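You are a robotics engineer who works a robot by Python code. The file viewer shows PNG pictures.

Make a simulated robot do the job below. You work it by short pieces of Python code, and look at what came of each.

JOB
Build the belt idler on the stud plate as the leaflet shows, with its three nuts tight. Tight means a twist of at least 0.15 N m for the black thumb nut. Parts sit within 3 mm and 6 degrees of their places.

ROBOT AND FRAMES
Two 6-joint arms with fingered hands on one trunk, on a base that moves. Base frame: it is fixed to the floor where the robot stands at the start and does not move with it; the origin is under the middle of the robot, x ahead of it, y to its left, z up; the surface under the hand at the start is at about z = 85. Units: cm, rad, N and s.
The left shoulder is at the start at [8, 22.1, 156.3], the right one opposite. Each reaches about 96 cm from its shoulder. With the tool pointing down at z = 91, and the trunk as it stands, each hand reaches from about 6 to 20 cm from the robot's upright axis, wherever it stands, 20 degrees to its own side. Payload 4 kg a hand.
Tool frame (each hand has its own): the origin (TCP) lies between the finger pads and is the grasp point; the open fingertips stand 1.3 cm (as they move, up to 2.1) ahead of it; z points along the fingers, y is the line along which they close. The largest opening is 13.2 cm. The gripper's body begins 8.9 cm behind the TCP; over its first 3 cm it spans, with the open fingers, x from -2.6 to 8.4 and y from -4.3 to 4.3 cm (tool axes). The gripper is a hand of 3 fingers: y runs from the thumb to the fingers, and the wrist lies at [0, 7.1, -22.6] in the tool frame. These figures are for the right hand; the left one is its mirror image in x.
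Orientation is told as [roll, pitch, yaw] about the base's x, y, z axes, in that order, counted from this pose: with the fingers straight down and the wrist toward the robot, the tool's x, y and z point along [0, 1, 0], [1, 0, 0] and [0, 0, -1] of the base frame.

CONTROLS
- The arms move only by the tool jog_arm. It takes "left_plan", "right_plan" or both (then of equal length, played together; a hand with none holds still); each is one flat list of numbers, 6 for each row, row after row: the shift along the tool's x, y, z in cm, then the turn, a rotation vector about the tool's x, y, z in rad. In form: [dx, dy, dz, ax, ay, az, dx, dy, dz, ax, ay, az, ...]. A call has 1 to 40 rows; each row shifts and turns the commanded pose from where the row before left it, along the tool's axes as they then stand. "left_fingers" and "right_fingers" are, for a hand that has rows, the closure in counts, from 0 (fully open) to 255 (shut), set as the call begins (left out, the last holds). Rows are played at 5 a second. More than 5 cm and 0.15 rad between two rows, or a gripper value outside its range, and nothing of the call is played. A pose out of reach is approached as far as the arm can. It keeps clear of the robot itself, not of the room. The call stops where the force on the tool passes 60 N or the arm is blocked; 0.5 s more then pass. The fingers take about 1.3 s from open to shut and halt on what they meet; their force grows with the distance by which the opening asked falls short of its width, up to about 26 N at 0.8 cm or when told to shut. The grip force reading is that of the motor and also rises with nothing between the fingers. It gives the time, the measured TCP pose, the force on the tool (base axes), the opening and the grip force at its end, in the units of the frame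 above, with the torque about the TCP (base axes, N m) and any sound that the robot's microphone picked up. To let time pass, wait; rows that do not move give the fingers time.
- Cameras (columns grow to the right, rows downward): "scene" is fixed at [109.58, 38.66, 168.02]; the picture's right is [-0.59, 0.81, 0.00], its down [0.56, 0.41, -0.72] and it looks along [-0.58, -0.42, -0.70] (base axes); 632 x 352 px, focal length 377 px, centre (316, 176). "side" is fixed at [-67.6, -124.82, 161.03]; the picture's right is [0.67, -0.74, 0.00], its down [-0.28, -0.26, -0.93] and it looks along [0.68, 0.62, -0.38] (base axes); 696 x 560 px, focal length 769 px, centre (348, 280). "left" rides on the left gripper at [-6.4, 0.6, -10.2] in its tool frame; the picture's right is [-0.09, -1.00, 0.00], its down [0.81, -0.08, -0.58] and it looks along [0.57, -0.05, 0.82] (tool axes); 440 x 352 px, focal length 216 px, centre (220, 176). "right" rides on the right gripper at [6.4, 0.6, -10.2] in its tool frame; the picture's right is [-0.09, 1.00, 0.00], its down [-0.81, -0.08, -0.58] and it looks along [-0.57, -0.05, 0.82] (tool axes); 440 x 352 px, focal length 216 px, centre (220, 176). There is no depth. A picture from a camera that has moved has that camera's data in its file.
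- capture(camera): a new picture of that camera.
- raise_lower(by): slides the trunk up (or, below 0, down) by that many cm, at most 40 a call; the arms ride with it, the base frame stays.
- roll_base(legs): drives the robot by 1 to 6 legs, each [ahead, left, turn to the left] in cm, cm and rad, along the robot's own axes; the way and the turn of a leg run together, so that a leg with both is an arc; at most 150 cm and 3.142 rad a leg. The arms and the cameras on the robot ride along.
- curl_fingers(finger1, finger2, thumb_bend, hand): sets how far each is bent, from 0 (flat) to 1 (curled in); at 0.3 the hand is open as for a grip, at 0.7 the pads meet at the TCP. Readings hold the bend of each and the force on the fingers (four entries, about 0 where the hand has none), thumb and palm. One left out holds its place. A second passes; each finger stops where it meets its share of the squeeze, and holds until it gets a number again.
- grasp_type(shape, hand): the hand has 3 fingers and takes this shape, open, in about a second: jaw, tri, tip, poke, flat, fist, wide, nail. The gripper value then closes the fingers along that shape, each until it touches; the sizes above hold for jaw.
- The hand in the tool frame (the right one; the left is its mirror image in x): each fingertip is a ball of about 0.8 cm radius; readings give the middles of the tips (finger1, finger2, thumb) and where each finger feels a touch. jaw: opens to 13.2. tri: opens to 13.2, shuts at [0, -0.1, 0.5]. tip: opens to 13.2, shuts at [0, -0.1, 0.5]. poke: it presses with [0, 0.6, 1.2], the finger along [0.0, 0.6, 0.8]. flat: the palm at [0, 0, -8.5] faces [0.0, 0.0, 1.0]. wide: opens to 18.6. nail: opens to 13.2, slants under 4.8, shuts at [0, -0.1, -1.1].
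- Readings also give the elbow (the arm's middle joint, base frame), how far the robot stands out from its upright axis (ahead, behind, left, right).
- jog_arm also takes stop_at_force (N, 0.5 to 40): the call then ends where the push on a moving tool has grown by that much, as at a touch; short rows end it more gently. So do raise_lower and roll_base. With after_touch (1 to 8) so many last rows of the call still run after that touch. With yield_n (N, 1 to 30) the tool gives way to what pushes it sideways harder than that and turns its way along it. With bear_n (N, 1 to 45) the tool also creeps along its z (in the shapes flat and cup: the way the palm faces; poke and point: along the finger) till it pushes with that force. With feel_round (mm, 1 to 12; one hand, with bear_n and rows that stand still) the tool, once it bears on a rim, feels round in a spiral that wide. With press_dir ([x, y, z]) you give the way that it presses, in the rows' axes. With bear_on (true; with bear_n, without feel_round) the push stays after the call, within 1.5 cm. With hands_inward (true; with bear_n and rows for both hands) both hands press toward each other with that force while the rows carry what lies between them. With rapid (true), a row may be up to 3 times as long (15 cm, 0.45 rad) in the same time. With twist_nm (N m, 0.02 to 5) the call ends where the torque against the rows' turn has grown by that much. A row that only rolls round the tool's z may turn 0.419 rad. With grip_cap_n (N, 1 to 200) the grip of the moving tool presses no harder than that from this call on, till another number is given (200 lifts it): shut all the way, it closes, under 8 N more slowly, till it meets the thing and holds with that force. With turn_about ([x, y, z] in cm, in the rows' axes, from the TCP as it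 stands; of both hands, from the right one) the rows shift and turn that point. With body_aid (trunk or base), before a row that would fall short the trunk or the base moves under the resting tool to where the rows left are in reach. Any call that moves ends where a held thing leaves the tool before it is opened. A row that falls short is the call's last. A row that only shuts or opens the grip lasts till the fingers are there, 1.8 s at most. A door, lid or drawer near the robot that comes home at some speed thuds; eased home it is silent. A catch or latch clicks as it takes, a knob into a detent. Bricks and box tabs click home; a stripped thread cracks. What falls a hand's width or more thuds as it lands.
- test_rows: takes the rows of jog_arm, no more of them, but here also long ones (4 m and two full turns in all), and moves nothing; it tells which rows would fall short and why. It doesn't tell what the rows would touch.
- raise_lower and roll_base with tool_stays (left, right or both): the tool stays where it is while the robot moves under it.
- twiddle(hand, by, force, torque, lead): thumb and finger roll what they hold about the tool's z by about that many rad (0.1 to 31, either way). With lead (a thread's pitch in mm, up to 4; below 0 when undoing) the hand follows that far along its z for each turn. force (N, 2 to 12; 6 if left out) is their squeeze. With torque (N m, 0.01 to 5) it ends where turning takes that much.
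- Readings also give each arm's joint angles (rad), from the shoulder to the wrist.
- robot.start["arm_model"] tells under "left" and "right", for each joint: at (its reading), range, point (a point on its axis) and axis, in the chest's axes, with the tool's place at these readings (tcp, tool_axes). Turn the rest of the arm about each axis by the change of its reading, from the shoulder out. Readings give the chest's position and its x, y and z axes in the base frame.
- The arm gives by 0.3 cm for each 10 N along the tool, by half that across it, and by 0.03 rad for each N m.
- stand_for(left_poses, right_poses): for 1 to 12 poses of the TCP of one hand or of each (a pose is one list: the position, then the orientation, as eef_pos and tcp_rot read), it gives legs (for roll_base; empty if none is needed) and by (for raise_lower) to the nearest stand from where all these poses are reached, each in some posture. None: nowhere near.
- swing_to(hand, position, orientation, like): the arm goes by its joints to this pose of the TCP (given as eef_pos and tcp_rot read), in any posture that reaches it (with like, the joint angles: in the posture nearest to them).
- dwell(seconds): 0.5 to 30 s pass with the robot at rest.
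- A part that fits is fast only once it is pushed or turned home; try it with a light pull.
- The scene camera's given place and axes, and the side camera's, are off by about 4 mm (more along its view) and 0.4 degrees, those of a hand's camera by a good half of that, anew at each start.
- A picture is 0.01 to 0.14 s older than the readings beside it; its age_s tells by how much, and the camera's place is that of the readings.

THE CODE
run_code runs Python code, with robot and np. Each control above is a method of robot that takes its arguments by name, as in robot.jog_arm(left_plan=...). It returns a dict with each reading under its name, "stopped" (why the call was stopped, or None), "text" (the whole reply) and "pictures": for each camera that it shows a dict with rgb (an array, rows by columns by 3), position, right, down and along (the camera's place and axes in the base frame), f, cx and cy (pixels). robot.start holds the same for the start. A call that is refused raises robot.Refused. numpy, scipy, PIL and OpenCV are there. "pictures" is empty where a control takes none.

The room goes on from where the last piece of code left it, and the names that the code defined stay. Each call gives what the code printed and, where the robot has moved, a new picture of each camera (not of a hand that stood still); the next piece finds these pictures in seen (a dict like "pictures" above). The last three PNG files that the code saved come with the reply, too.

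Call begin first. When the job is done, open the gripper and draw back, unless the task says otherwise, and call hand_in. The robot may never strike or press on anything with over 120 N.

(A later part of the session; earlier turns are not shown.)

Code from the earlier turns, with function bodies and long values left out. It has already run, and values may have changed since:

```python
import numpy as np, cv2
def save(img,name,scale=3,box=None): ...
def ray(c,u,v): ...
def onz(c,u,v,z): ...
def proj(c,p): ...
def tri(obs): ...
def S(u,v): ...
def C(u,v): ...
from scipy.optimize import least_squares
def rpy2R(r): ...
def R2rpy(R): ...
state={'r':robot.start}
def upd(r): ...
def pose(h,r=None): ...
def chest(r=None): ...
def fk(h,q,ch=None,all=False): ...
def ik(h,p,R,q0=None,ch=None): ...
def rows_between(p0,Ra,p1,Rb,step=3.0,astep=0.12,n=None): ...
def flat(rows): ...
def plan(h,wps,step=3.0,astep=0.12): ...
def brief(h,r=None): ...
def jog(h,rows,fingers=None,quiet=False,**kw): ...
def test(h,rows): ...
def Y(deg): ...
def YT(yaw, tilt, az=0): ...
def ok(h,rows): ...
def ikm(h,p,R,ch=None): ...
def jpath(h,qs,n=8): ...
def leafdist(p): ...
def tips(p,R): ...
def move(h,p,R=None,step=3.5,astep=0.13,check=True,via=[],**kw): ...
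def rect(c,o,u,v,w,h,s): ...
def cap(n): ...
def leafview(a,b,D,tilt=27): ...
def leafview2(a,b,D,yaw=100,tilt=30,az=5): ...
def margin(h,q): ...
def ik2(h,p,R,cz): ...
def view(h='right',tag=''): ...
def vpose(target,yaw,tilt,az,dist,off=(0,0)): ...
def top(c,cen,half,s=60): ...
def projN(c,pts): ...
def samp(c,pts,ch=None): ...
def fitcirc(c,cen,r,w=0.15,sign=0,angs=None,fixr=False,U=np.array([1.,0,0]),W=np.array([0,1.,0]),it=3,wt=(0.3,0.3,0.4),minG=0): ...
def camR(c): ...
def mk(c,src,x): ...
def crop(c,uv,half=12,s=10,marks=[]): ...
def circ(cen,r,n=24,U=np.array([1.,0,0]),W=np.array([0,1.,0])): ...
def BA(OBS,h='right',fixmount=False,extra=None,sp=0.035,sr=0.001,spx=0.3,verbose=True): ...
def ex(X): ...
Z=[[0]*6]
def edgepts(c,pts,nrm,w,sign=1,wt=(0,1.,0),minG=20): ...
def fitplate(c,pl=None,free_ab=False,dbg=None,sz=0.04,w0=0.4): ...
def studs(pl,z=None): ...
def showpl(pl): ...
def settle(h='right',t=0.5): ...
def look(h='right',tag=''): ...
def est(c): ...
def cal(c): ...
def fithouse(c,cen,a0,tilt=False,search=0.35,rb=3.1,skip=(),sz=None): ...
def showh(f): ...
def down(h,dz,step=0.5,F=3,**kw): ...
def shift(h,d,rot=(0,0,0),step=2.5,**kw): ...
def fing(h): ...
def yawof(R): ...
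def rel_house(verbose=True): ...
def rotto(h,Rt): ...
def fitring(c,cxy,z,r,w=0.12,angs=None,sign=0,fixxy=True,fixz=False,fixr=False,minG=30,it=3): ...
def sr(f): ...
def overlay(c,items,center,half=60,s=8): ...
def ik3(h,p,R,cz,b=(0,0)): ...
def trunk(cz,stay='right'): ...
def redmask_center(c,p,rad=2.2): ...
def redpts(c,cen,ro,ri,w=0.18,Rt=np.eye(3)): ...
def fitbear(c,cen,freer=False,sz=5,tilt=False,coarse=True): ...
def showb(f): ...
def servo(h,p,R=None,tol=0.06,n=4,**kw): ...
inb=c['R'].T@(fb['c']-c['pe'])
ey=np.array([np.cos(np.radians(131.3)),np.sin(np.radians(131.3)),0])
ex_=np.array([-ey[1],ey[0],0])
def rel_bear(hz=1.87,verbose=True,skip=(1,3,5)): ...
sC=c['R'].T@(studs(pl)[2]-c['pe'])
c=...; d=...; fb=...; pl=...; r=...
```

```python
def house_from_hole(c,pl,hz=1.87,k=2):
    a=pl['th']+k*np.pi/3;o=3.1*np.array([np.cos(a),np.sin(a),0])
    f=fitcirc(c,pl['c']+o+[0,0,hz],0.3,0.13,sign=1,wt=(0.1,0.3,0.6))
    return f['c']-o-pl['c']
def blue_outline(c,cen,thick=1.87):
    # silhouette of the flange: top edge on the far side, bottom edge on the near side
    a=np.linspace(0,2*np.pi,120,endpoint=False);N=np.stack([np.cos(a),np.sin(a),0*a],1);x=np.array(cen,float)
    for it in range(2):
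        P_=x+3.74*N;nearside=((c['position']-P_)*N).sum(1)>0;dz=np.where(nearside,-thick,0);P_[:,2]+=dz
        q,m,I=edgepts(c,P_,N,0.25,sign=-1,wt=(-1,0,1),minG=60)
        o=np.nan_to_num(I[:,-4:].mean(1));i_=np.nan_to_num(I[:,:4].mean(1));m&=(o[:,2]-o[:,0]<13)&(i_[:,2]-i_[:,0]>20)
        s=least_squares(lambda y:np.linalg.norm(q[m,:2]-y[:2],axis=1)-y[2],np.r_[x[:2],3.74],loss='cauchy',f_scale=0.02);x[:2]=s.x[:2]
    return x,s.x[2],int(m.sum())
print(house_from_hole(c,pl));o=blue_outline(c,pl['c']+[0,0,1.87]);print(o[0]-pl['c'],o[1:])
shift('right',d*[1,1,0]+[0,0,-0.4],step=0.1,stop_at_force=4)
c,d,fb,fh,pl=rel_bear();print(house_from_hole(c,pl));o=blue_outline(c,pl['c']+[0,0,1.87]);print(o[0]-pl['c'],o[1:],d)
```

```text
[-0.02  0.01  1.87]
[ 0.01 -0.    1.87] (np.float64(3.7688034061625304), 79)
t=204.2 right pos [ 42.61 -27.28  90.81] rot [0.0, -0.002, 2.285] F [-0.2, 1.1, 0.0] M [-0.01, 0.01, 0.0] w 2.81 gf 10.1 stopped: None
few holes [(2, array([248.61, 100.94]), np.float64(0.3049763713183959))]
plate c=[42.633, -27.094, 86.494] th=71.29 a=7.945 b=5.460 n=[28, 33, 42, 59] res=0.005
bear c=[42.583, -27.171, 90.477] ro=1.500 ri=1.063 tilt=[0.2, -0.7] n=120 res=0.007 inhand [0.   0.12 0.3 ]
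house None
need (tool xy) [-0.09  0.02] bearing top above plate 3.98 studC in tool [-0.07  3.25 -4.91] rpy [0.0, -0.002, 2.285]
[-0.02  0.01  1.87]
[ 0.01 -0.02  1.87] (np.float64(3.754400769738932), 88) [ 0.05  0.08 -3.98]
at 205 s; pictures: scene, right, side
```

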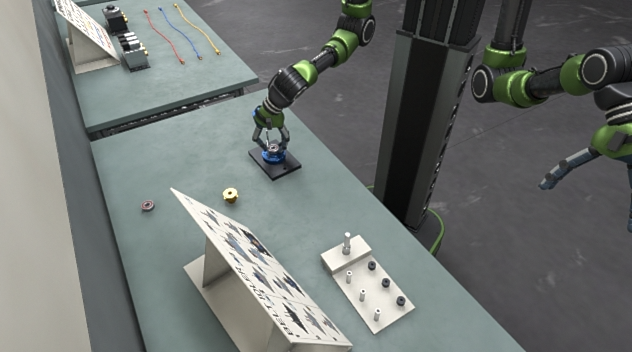

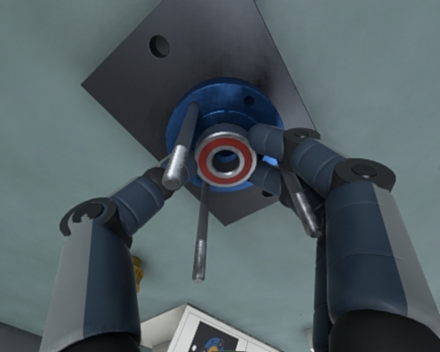

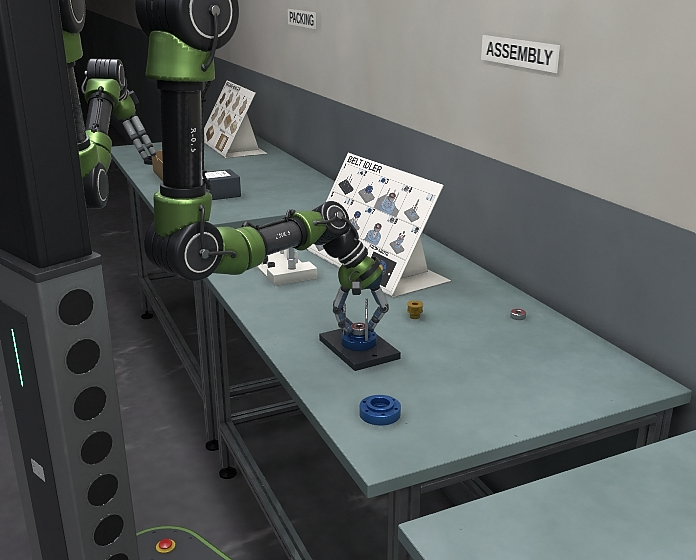

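```python
for i in range(3):
    shift('right',d*[0.8,0.8,0],step=0.1,stop_at_force=4)
    c,d,fb,fh,pl=rel_bear()
    if np.linalg.norm(d[:2])<0.04: break
r=down('right',1.0,0.06,3);fing('right')
c,d,fb,fh,pl=rel_bear();brief('right')
save(c,'a.png',3)
```

```text
t=205.2 right pos [ 42.76 -27.18  90.61] rot [0.0, -0.002, 2.285] F [-0.5, 0.4, -0.9] M [0.0, 0.02, 0.0] w 2.81 gf 10.2 stopped: None
few holes [(2, array([249.09,  99.6 ]), np.float64(0.3050725299926987))]
plate c=[42.634, -27.013, 86.387] th=71.25 a=7.945 b=5.460 n=[28, 32, 46, 59] res=0.006
bear c=[42.675, -27.044, 90.296] ro=1.500 ri=1.063 tilt=[0.1, -0.9] n=120 res=0.007 inhand [-0.    0.12  0.3 ]
house None
need (tool xy) [0.01 0.04] bearing top above plate 3.91 studC in tool [ 0.03  3.28 -4.97] rpy [0.0, -0.002, 2.285]
t=206.3 right pos [ 42.71 -27.13  90.76] rot [0.0, -0.002, 2.285] F [0.5, 0.4, -1.0] M [0.0, -0.02, -0.01] w 2.81 gf 9.9 stopped: None
few holes [(2, array([248.95,  99.02]), np.float64(0.2557492799980207))]
plate c=[42.578, -27.095, 86.494] th=71.28 a=7.945 b=5.460 n=[29, 32, 38, 58] res=0.005
bear c=[42.576, -27.062, 90.459] ro=1.500 ri=1.063 tilt=[0.2, -0.8] n=120 res=0.007 inhand [0.   0.12 0.29]
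house None
need (tool xy) [ 0.02 -0.03] bearing top above plate 3.97 studC in tool [ 0.04  3.2  -4.93] rpy [0.0, -0.002, 2.285]
t=208.6 right pos [ 42.64 -27.23  90.48] rot [0.0, -0.004, 2.285] F [-0.2, -0.1, -1.1] M [0.04, 0.02, -0.02] w 2.81 gf 10.4 stopped: stopped in row 7 (right hand): the force on the tool changed by as much as was asked; the commanded pose now lies on the row's line, as far along as the tool got
  tips [[1.18, 2.22, 0.51], [-1.27, 2.19, 0.51], [-0.05, -2.28, 0.35]] ff [7.1, 4.1, 0.1, 0.0, 10.3, 0.0] touch [[1.01, 1.63, 0.57], [-0.77, 1.7, 0.49], [-0.06, -1.56, 0.44]]
few holes [(2, array([248.91, 100.24]), np.float64(0.3049838391479172))]
plate c=[42.583, -27.119, 86.479] th=71.24 a=7.945 b=5.460 n=[28, 32, 40, 59] res=0.005
bear c=[42.612, -27.139, 90.272] ro=1.500 ri=1.063 tilt=[-0.3, -0.1] n=120 res=0.007 inhand [0.   0.1  0.28]
house None
need (tool xy) [0.01 0.03] bearing top above plate 3.79 studC in tool [ 0.03  3.25 -5.12] rpy [0.0, -0.002, 2.285]
t=209.2 right pos [ 42.62 -27.21  90.5 ] rot [0.0, -0.002, 2.285] F [-0.2, 0.3, -1.1] M [-0.01, -0.02, 0.02] w 2.81 gf 9.9 stopped: None
at 209 s; pictures: scene, side, a.png
```

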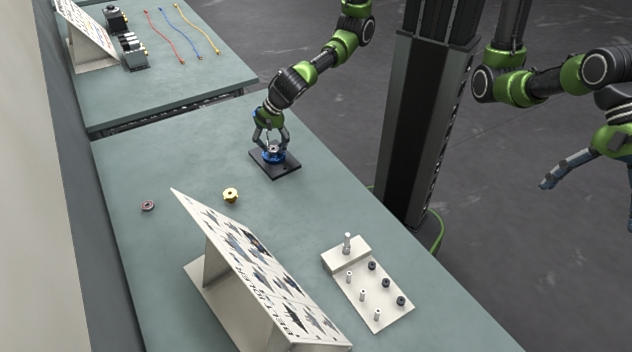

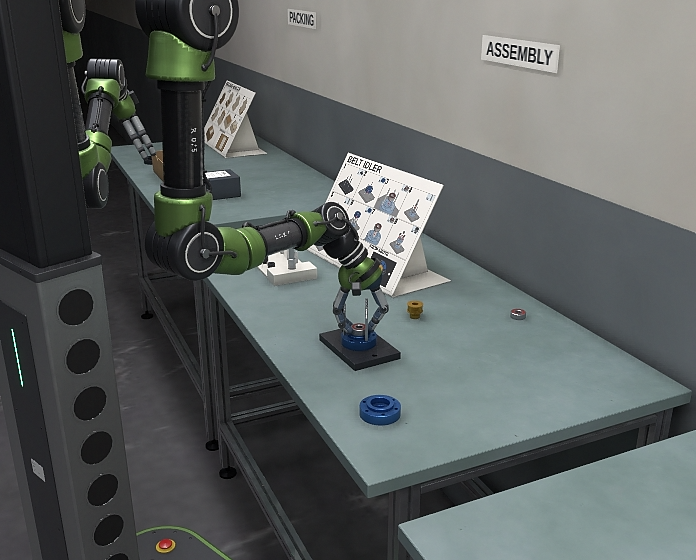

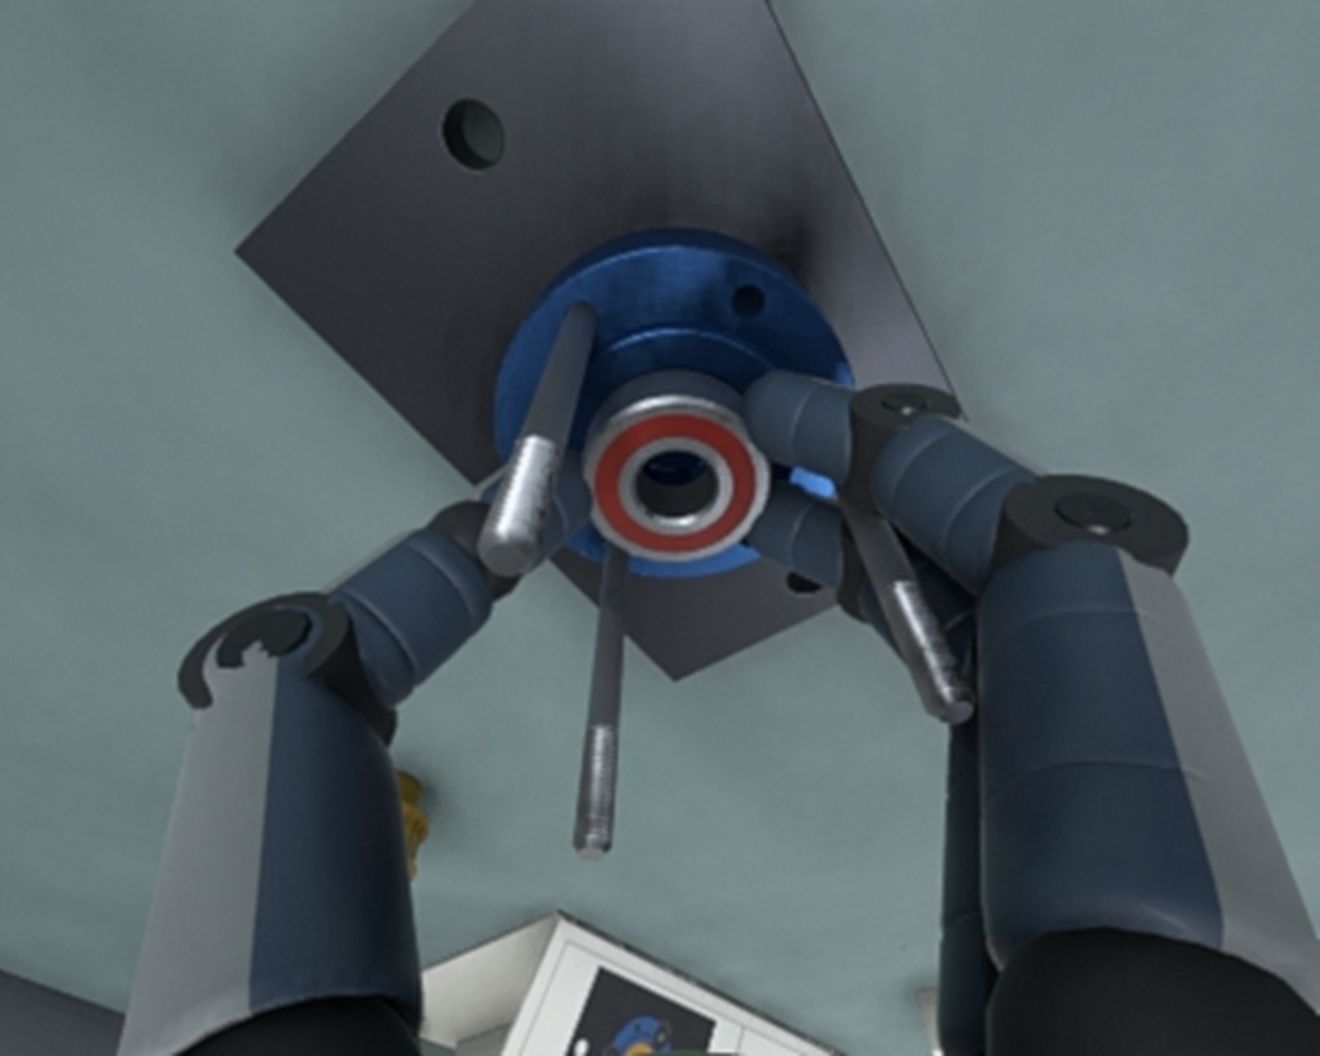

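```python
r=jog('right',Z*10,bear_n=4);fing('right')
c,d,fb,fh,pl=rel_bear();brief('right');fing('right')
```

```text
t=211.3 right pos [ 42.64 -27.22  90.43] rot [0.002, -0.004, 2.285] F [-1.5, -0.3, 2.8] M [0.01, 0.08, 0.03] w 2.83 gf 10.2 stopped: None
  tips [[1.18, 2.22, 0.51], [-1.27, 2.19, 0.51], [-0.05, -2.28, 0.35]] ff [10.7, 4.7, 0.0, 0.1, 10.3, 0.0] touch [[1.01, 1.8, 0.69], [-0.85, 1.68, 0.53], [-0.18, -1.69, 0.3]]
few holes []
plate c=[42.654, -27.139, 86.516] th=71.27 a=7.945 b=5.460 n=[28, 31, 41, 59] res=0.005
bear c=[42.704, -27.167, 90.249] ro=1.500 ri=1.063 tilt=[0.2, 0.4] n=120 res=0.006 inhand [0.01 0.09 0.26]
house None
need (tool xy) [0.01 0.04] bearing top above plate 3.73 studC in tool [ 0.06  3.26 -5.19] rpy [0.002, -0.004, 2.285]
t=211.9 right pos [ 42.85 -27.21  90.49] rot [0.002, -0.004, 2.285] F [-1.1, 0.5, 4.0] M [0.04, 0.1, 0.04] w 2.86 gf 9.7 stopped: None
  tips [[1.18, 2.22, 0.51], [-1.18, 2.08, 0.49], [-0.05, -2.28, 0.35]] ff [10.7, 4.9, 0.0, 0.0, 10.8, 0.0] touch [[1.05, 1.85, 0.82], [-0.75, 1.68, 0.48], [-0.03, -1.71, 0.37]]
at 212 s; pictures: scene, side
```

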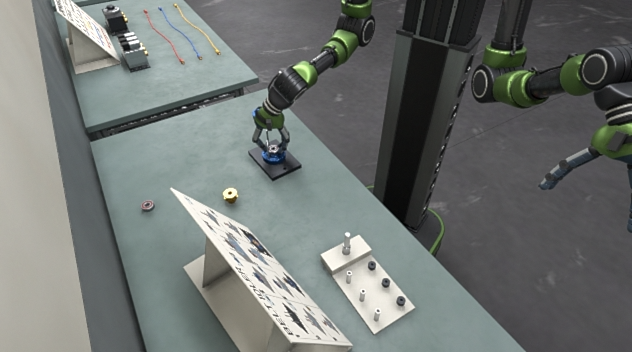

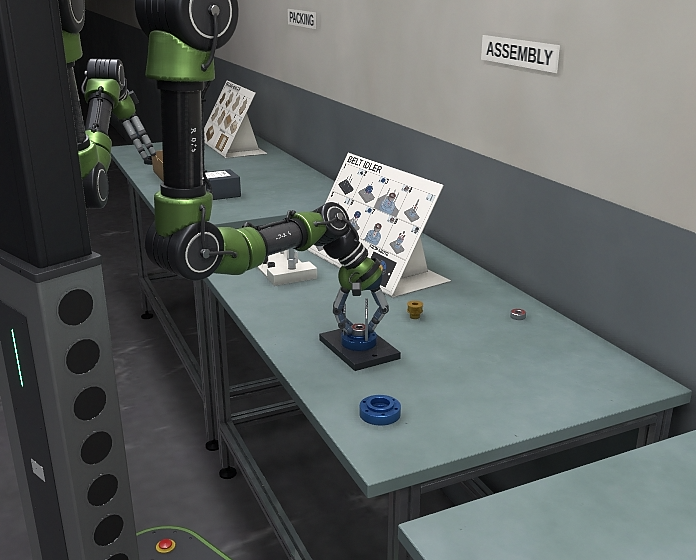

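```python
shift('right',d*[0.6,0.6,0]+[0,0,0.1],step=0.1)
c,d,fb,fh,pl=rel_bear();brief('right');fing('right')
for i in range(3):
    if np.linalg.norm(d[:2])<0.03: break
    shift('right',d*[0.7,0.7,0],step=0.1);c,d,fb,fh,pl=rel_bear();fing('right')
if np.linalg.norm(d[:2])<0.045 and -d[2]<3.85:
    r=jog('right',Z*5,fingers=185);fing('right');print(r['text'][-300:])
    c=look();pl=fitplate(c);fb=fitbear(c,pl['c']+[0,0,2.8],tilt=True);print(showpl(pl),showb(fb),fb['c']-pl['c'])
save(c,'a.png',3)
```

```text
t=212.3 right pos [ 42.86 -27.21  90.49] rot [0.002, -0.004, 2.285] F [-0.8, -0.4, 2.1] M [0.04, 0.06, -0.05] w 2.86 gf 9.7 stopped: None
few holes [(2, array([249.03, 100.5 ]), np.float64(0.3083745269560614))]
plate c=[42.643, -27.143, 86.506] th=71.27 a=7.945 b=5.460 n=[28, 31, 43, 57] res=0.006
bear c=[42.709, -27.167, 90.234] ro=1.500 ri=1.063 tilt=[0.3, 0.4] n=120 res=0.006 inhand [-0.    0.08  0.28]
house None
need (tool xy) [0.03 0.05] bearing top above plate 3.73 studC in tool [ 0.06  3.27 -5.17] rpy [0.002, -0.004, 2.285]
t=212.8 right pos [ 42.85 -27.21  90.5 ] rot [0.002, -0.004, 2.285] F [-0.6, -0.5, 1.3] M [0.02, 0.07, -0.03] w 2.86 gf 10.2 stopped: None
  tips [[1.18, 2.22, 0.51], [-1.24, 2.09, 0.55], [-0.05, -2.28, 0.35]] ff [8.7, 4.8, 0.1, 0.0, 10.7, 0.0] touch [[1.06, 1.75, 0.68], [-0.85, 1.74, 0.46], [-0.09, -1.65, 0.35]]
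t=213.1 right pos [ 42.85 -27.21  90.5 ] rot [0.002, -0.004, 2.285] F [0.3, -0.8, 1.0] M [-0.01, 0.05, 0.01] w 2.86 gf 10.3 stopped: None
few holes [(2, array([249.01, 100.08]), np.float64(0.258652263174551))]
plate c=[42.679, -27.072, 86.505] th=71.24 a=7.945 b=5.460 n=[30, 31, 42, 60] res=0.005
bear c=[42.705, -27.064, 90.248] ro=1.500 ri=1.063 tilt=[0.3, 0.7] n=120 res=0.006 inhand [0.01 0.08 0.25]
house None
need (tool xy) [ 0.03 -0.  ] bearing top above plate 3.74 studC in tool [ 0.05  3.21 -5.18] rpy [0.0, -0.004, 2.285]
  tips [[1.18, 2.22, 0.51], [-1.24, 2.09, 0.55], [-0.05, -2.28, 0.35]] ff [8.4, 4.8, 0.0, 0.0, 10.8, 0.0] touch [[0.99, 1.68, 0.72], [-0.74, 1.67, 0.52], [-0.09, -1.68, 0.39]]
t=215.4 right pos [ 42.73 -27.04  90.48] rot [0.0, -0.004, 2.285] F [0.5, -0.7, 1.9] M [0.03, 0.03, 0.01] w 3.63 gf 0.1 stopped: None
  tips [[1.17, 2.58, 0.48], [-1.2, 2.59, 0.5], [0.06, -2.69, 0.36]] ff [1.6, 0.0, 0.0, 0.0, 0.1, 0.1] touch [[0.71, 2.45, 1.47], None, None]
ight joints allow a turn about the tool's z of: [1.396, -0.524]
trunk travel left (down, up): [-80.3, 3.7]
robot x, y, heading: [-0.06, 0.16, 0.001]
stands out: [49.3, 29.0, 60.0, 33.3]
chest position: [0.18, 0.03, 155.05]
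chest axes: [[1.0, 0.0, -0.0013], [0.0, 1.0, -0.0005], [0.0013, 0.0005, 1.0]]
c=[42.68, -27.079, 86.504] th=71.26 a=7.945 b=5.460 n=[30, 31, 42, 59] res=0.005 c=[42.677, -27.09, 89.13] ro=1.500 ri=1.063 tilt=[-0.0, -0.5] n=120 res=0.008 [-0.   -0.01  2.63]
at 216 s; pictures: scene, right, side, a.png
```

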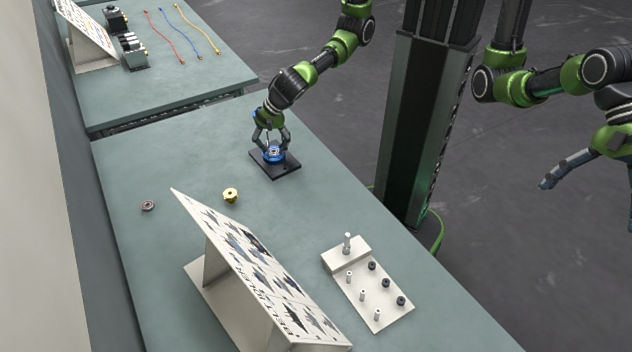

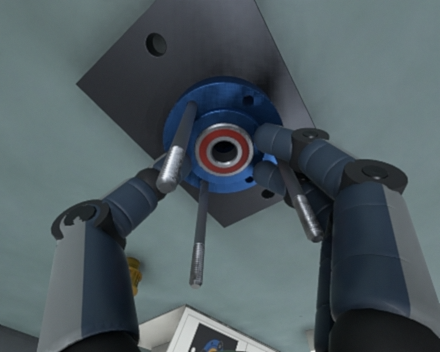

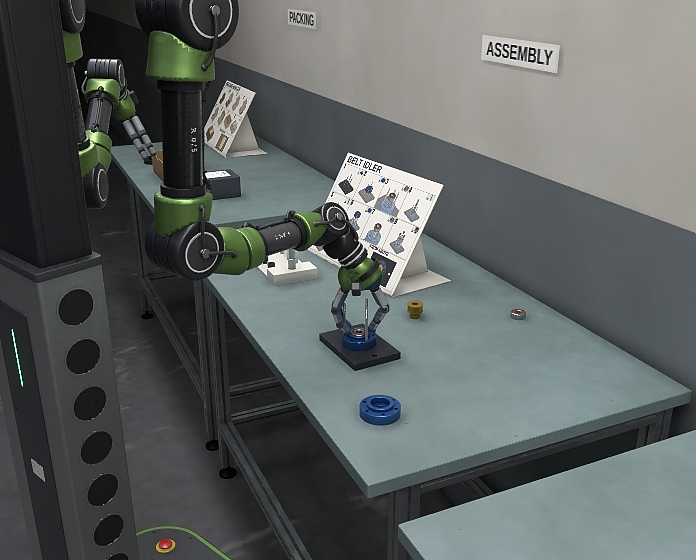

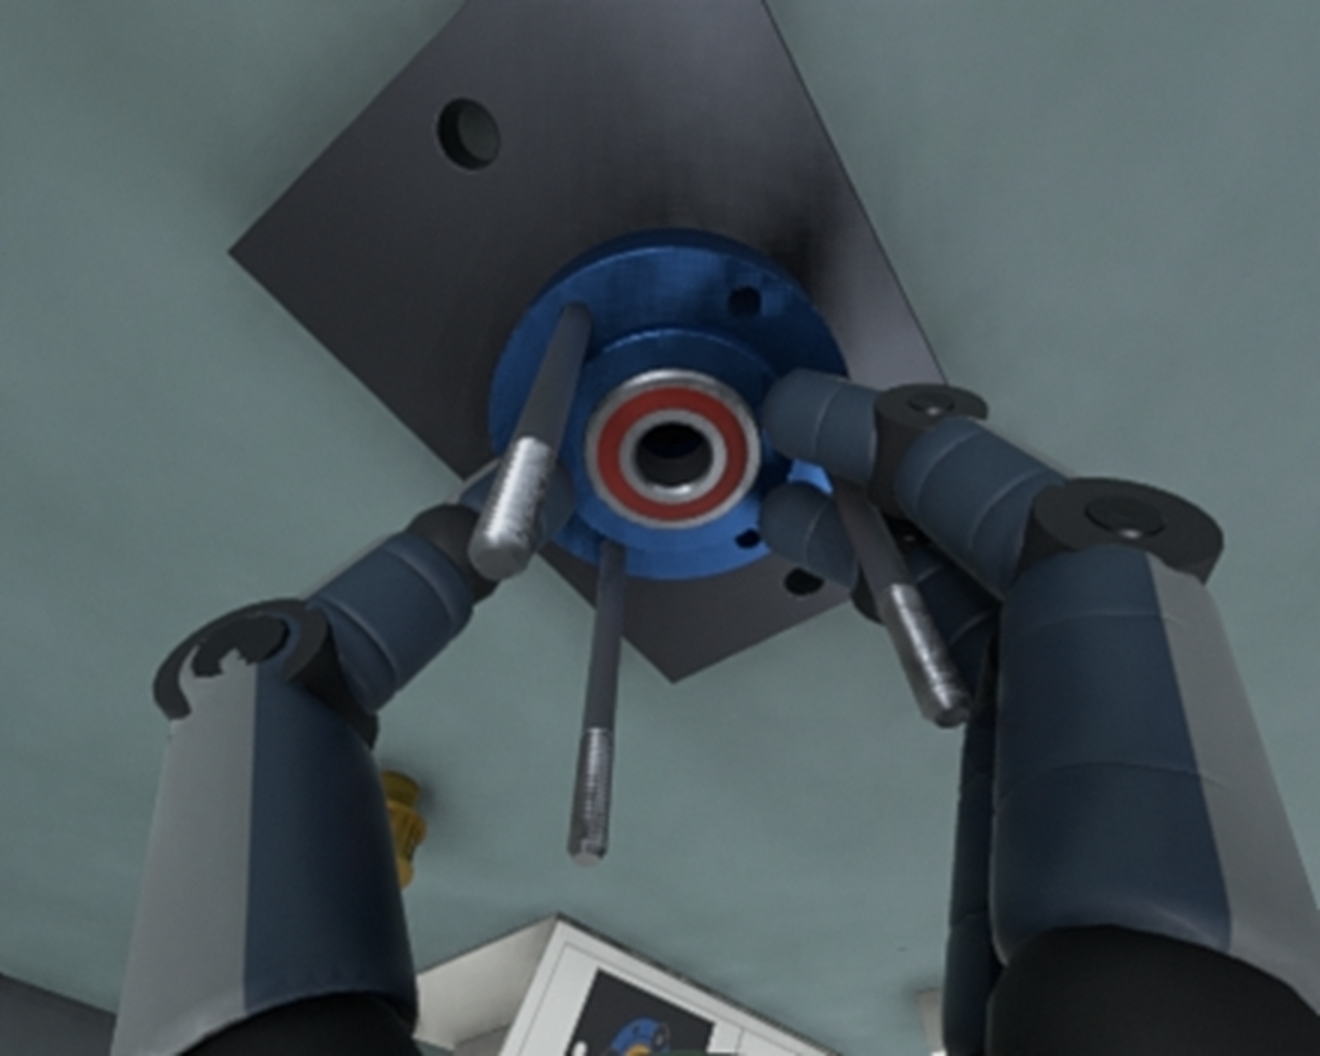

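```python
shift('right',[0,0,0.5],step=0.25)
shift('right',ey*0.5+[0,0,8.5],step=0.6,stop_at_force=4)
c=look();pl=fitplate(c);fb=fitbear(c,pl['c']+[0,0,2.6],tilt=True);print(showpl(pl),showb(fb),fb['c']-pl['c'])
jog('right',Z*2,fingers=60)
move('right',[55,3,101],Y(150),via=[([44,-24,101],None)])
trunk(148)
move('right',[60.0,12.5,99],Y(165))
c=look(tag='tray');T0=c;save(c,'a.png',3)
```

```text
t=216.9 right pos [ 42.58 -27.11  91.12] rot [0.0, -0.002, 2.285] F [0.0, 0.3, 0.1] M [0.02, 0.04, -0.01] w 3.59 gf 0.1 stopped: None
t=220.9 right pos [ 42.29 -26.86  99.56] rot [0.0, -0.002, 2.285] F [0.4, 0.3, -0.1] M [-0.01, 0.0, 0.02] w 3.61 gf 0.0 stopped: None
c=[42.551, -27.158, 86.552] th=71.31 a=7.945 b=5.460 n=[30, 37, 61, 70] res=0.009 c=[42.59, -27.154, 89.015] ro=1.500 ri=1.063 tilt=[0.9, 0.7] n=120 res=0.017 [0.04 0.   2.46]
t=222.5 right pos [ 42.29 -26.84  99.57] rot [0.0, -0.002, 2.285] F [-0.6, 0.4, -0.9] M [-0.01, -0.05, 0.02] w 10.08 gf 0.1 stopped: None
t=225.7 right pos [ 54.82   3.15 100.88] rot [0.0, 0.002, 2.622] F [-0.8, 0.6, 0.7] M [0.02, -0.01, 0.0] w 10.09 gf 0.0 stopped: None
chest [0.36, 0.23, 148.34] elbow [21.4, -12.66, 114.22] stopped None
t=228.9 right pos [60.   12.6  98.96] rot [0.0, -0.001, 2.875] F [0.5, -0.6, -0.6] M [-0.03, -0.01, 0.02] w 10.09 gf 0.0 stopped: None
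at 229 s; pictures: scene, right, left, side, a.png
```

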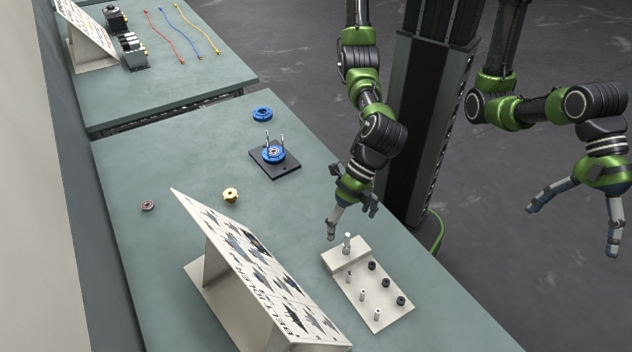

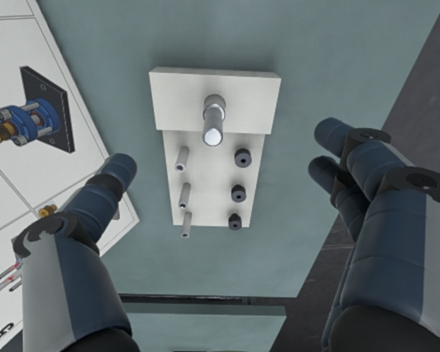

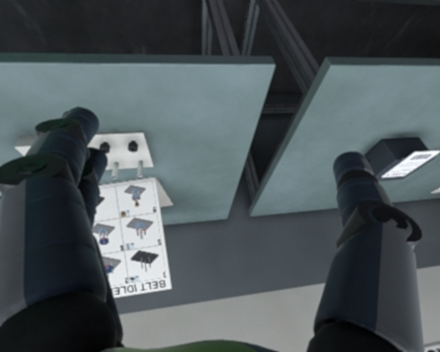

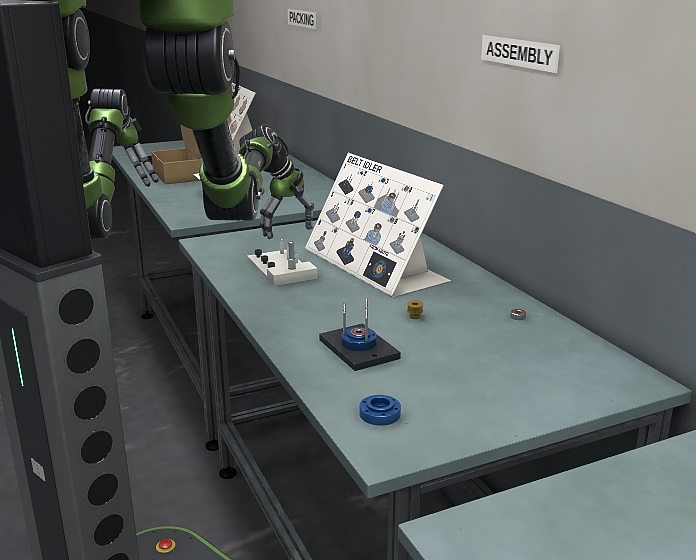

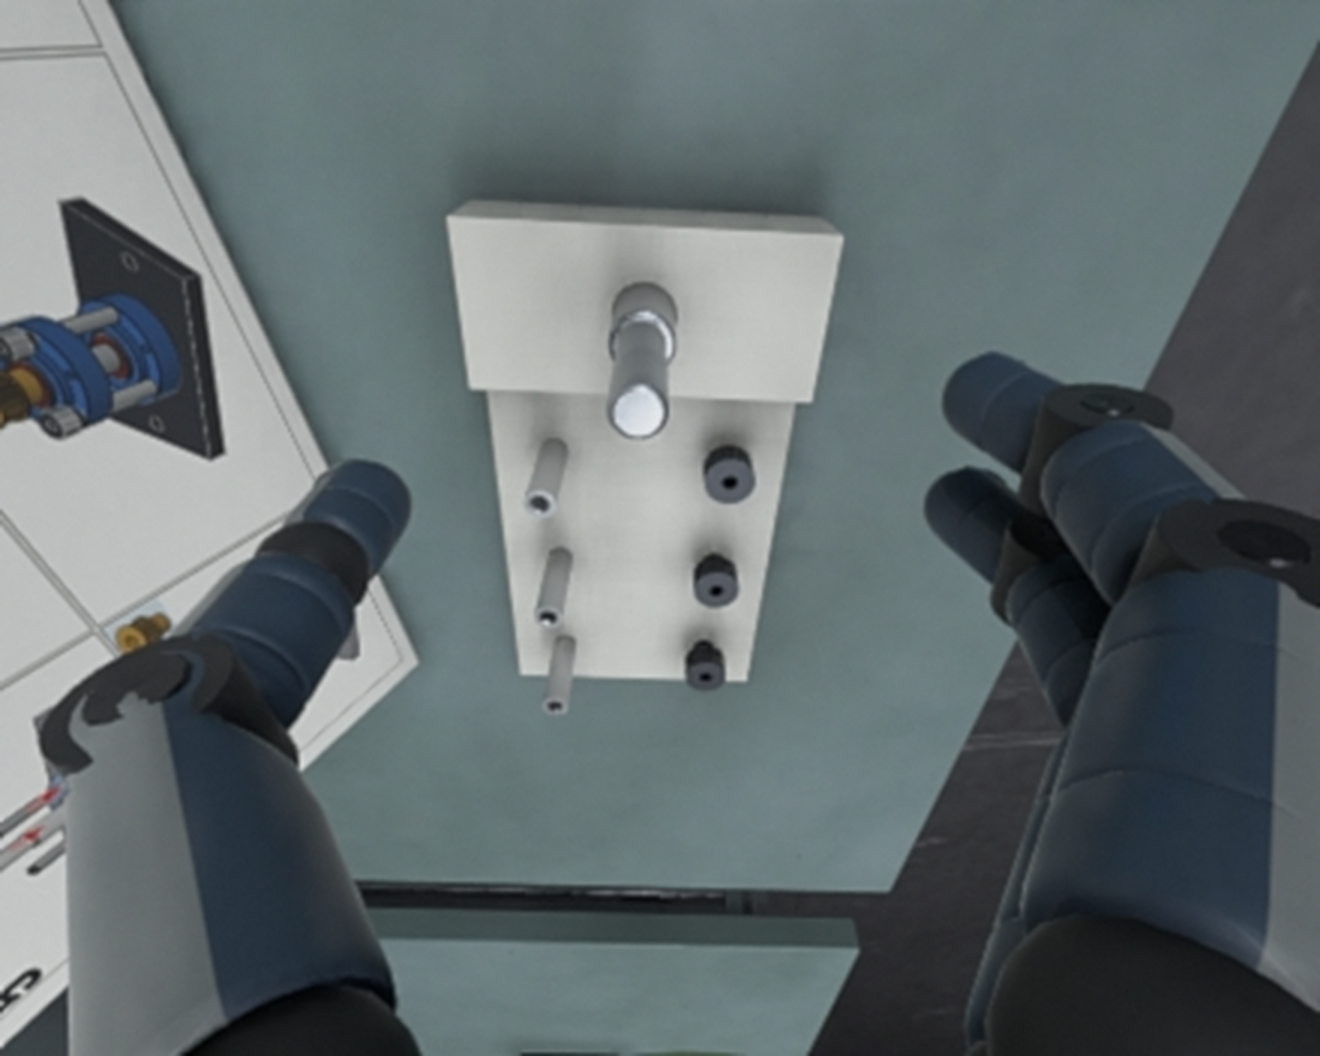

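```python
TV=[T0]
for p,R in (([59.5,15.5,98.5],Y(185)),([57,11,98.5],Y(135)),([56,9,98],YT(150,22,60))):
    move('right',p,R);TV.append(look(tag='tray'))
ims=[c['rgb'] for c in TV]
save(np.vstack([np.hstack(ims[i:i+2]) for i in (0,2)]),'a.png',2)
```

```text
t=230.5 right pos [59.63 15.43 98.54] rot [0.002, 0.0, -3.053] F [0.2, 0.3, 0.4] M [-0.01, 0.0, 0.01] w 10.09 gf 0.1 stopped: None
t=233.1 right pos [56.95 10.91 98.3 ] rot [0.004, -0.002, 2.356] F [-0.8, 0.9, -0.3] M [0.03, -0.01, -0.01] w 10.09 gf 0.0 stopped: None
t=235.0 right pos [55.95  9.01 98.07] rot [-0.385, 0.0, 2.622] F [-0.5, -0.3, 0.4] M [0.02, -0.05, -0.01] w 10.09 gf 0.0 stopped: None
at 235 s; pictures: scene, right, side, a.png
```

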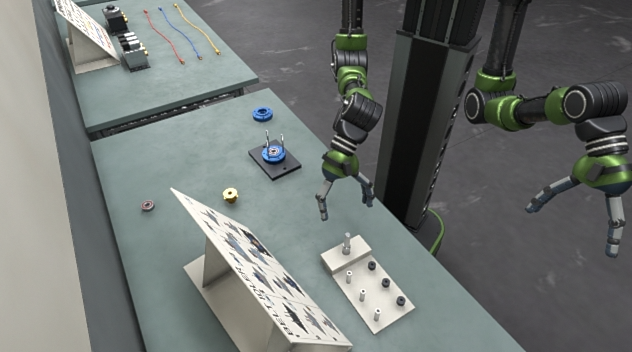

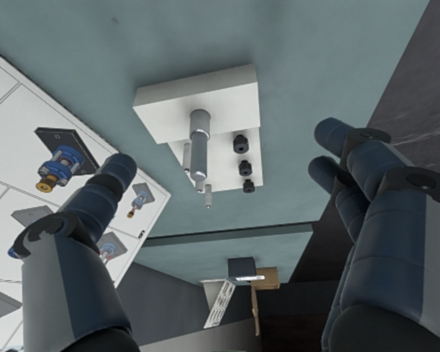

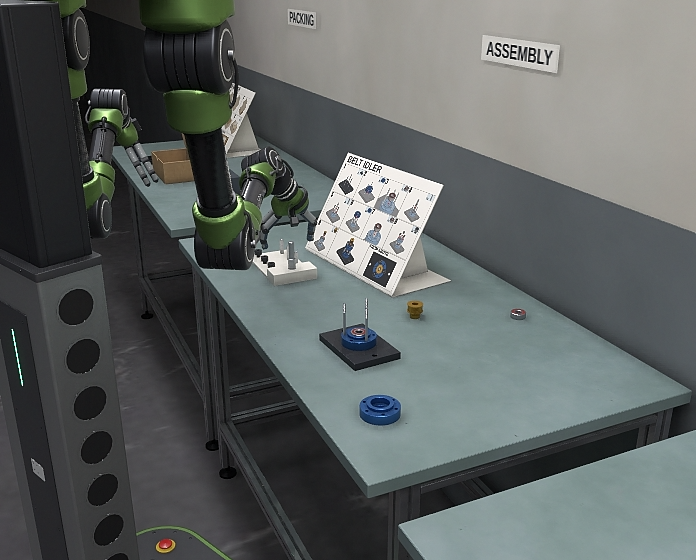

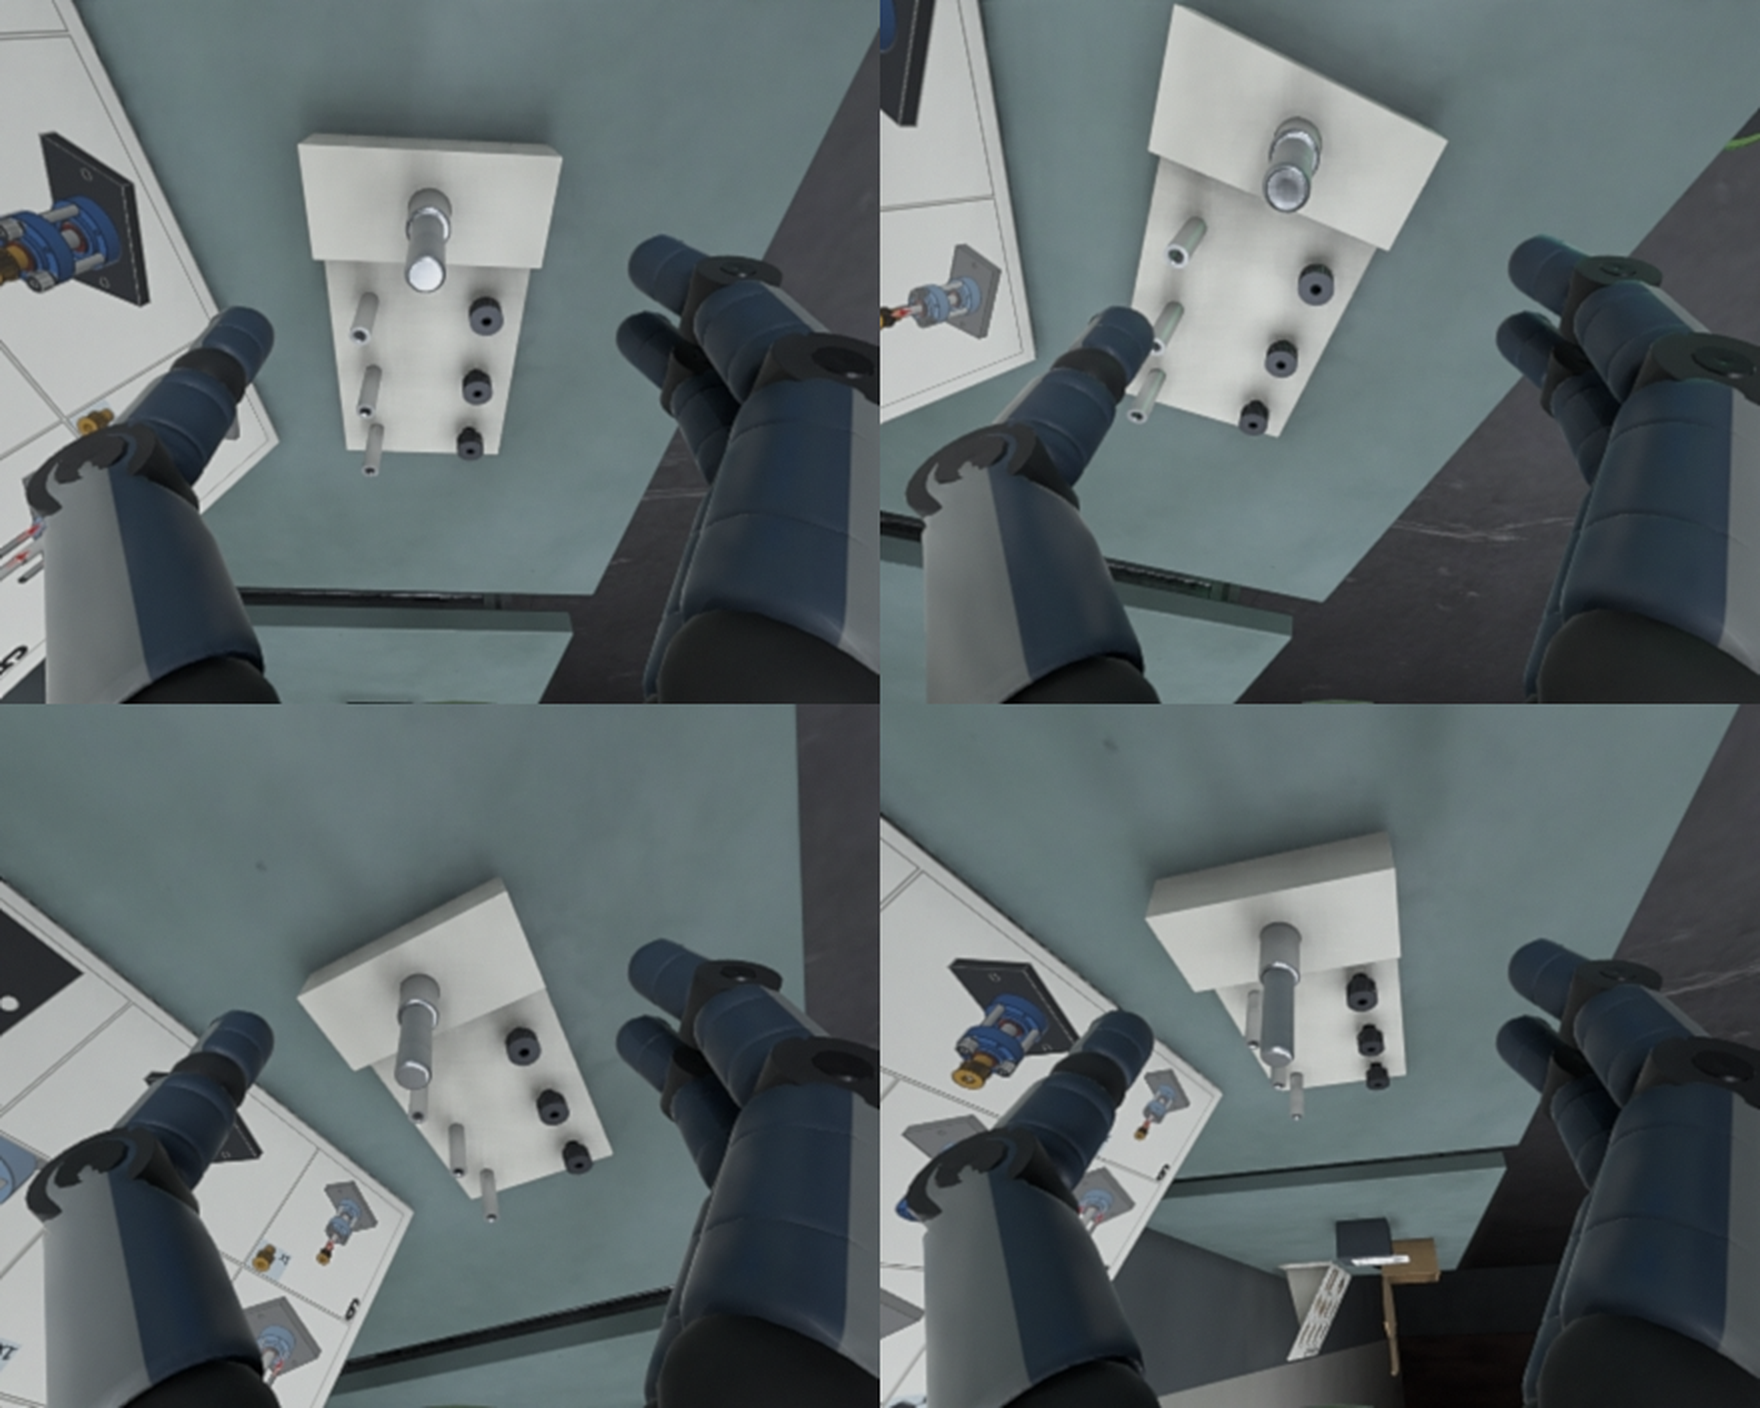

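```python
def U(i,u,v): return (TV[i],(u+.5)/2-.5-440*(i%2),(v+.5)/2-.5-352*(i//2))
raw={'shaft':[(425,273),(1287,187),(413,1074),(1277,1056)],
'sp1':[(359,335),(1178,255),(418,1114),None],'sp2':[(365,411),None,(459,1170),(1281,1085)],'sp3':[(370,470),(1138,415),(491,1217),(1297,1116)],
'n1':[(486,321),(1316,289),(524,1051),(1362,999)],'n2':[(478,393),(1281,364),(554,1113),(1371,1047)],'n3':[(470,451),(1253,424),(579,1164),(1379,1083)],
'blkA':[(299,144),(1175,5),(297,997),(1146,918)],'blkB':[(562,158),(1447,142),(505,889),(1395,868)],'trayC':[(498,454),(1279,436),(611,1155),(1405,1074)]}
TR={}
for k,l in raw.items():
    TR[k],e=tri([U(i,*uv) for i,uv in enumerate(l) if uv]);print(k,TR[k],e)
sh=TR['shaft']
def cyl(p,prof,n=24): return [(circ([p[0],p[1],z],r,n),col) for z,r,col in prof]
it=cyl(sh,[(sh[2],0.5,(255,0,0)),(sh[2]-0.15,0.65,(0,255,0)),(90.2,0.9,(255,255,0)),(TR['blkA'][2],0.9,(0,255,255))])
save(np.hstack([overlay(c,it,sh-[0,0,3.5],45,6) for c in (TV[0],TV[2],TV[3])]),'a.png',1)
```

```text
shaft [60.75 12.48 95.06] [0.03, 0.06, 0.05, 0.04]
sp1 [66.48 16.97 89.42] [0.06, 0.03, 0.04]
sp2 [68.45 22.   89.66] [0.09, 0.08, 0.13]
sp3 [70.58 26.89 89.76] [0.03, 0.05, 0.03, 0.04]
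n1 [60.03 19.76 87.36] [0.05, 0.02, 0.03, 0.0]
n2 [62.16 24.82 87.41] [0.09, 0.05, 0.03, 0.02]
n3 [64.33 30.02 87.35] [0.05, 0.07, 0.03, 0.06]
blkA [65.19  7.73 87.87] [0.05, 0.05, 0.08, 0.03]
blkB [54.21 12.38 87.76] [0.06, 0.06, 0.15, 0.07]
trayC [62.87 32.67 85.87] [0.11, 0.02, 0.09, 0.08]
at 235 s; pictures: a.png
```

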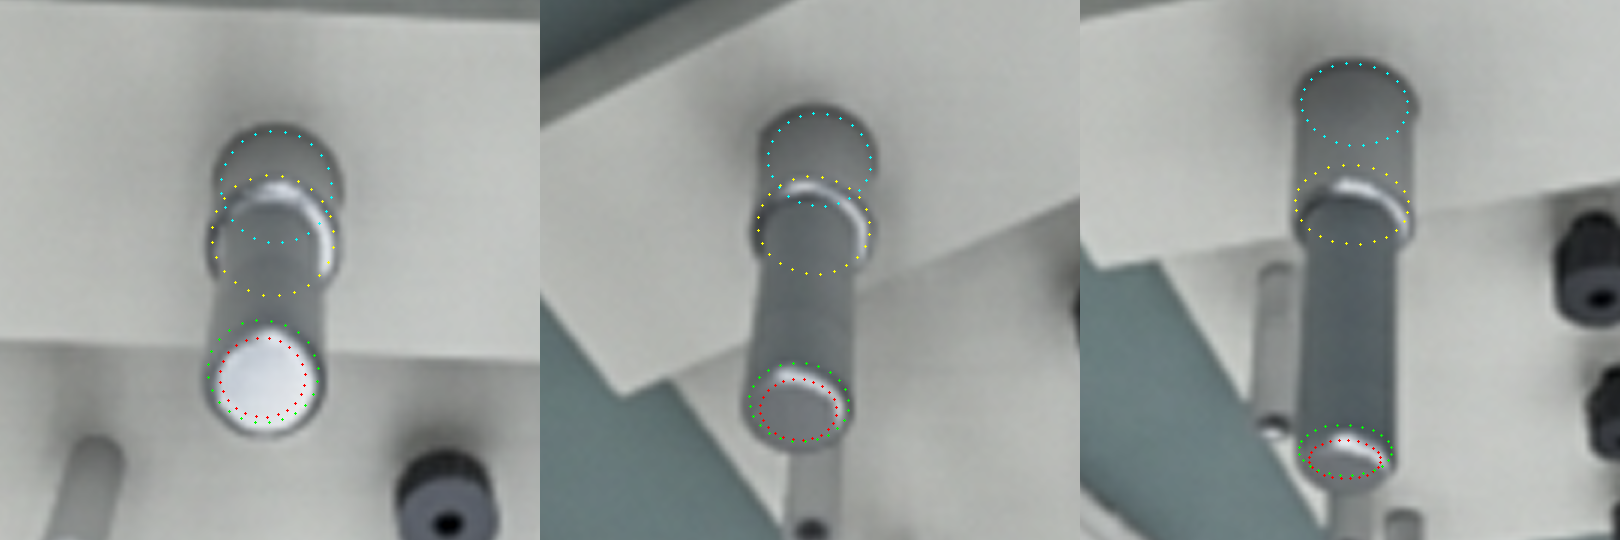

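```python
def tooloff(R,o): return R@np.array(o,float)
Rg=Y(160)
move('right',np.array([sh[0],sh[1],97.5])-tooloff(Rg,[0,0.3,0]),Rg,fingers=185)
c=look()
f=fitring(c,sh,95.1,0.58,w=0.12,fixxy=False,fixz=True,sign=-1);print(sr(f))
save(overlay(c,[(circ(f['c'],f['r']),(255,0,0)),(circ([sh[0],sh[1],90.4],0.95),(255,255,0))],sh-[0,0,3],45,10),'a.png',1)
c1=c
c=servo('right',np.array([f['c'][0],f['c'][1],94.4])-tooloff(Rg,[0,0.3,0]),Rg,tol=0.07)
f=fitring(c,sh,95.1,0.58,w=0.12,fixxy=False,fixz=True,sign=-1);print(sr(f),c['R'].T@(f['c']-c['pe']))
save(overlay(c,[(circ(f['c'],f['r']),(255,0,0)),(circ([f['c'][0],f['c'][1],90.4],0.95),(255,255,0))],sh-[0,0,3],60,8),'b.png',1)
```

```text
t=236.9 right pos [60.93 12.49 97.44] rot [-0.002, 0.0, 2.788] F [0.8, 0.1, -1.0] M [-0.01, 0.0, 0.03] w 4.09 gf 5.0 stopped: None
c=[60.682, 12.575, 95.1] r=0.580 n=72 inl=56 res=0.010
servo [60.94 12.41 94.45] err [ 0.03  0.06 -0.05]
c=[60.817, 12.543, 95.1] r=0.581 n=72 inl=54 res=0.012 [-0.08  0.16 -0.65]
at 243 s; pictures: scene, right, side, a.png, b.png
```

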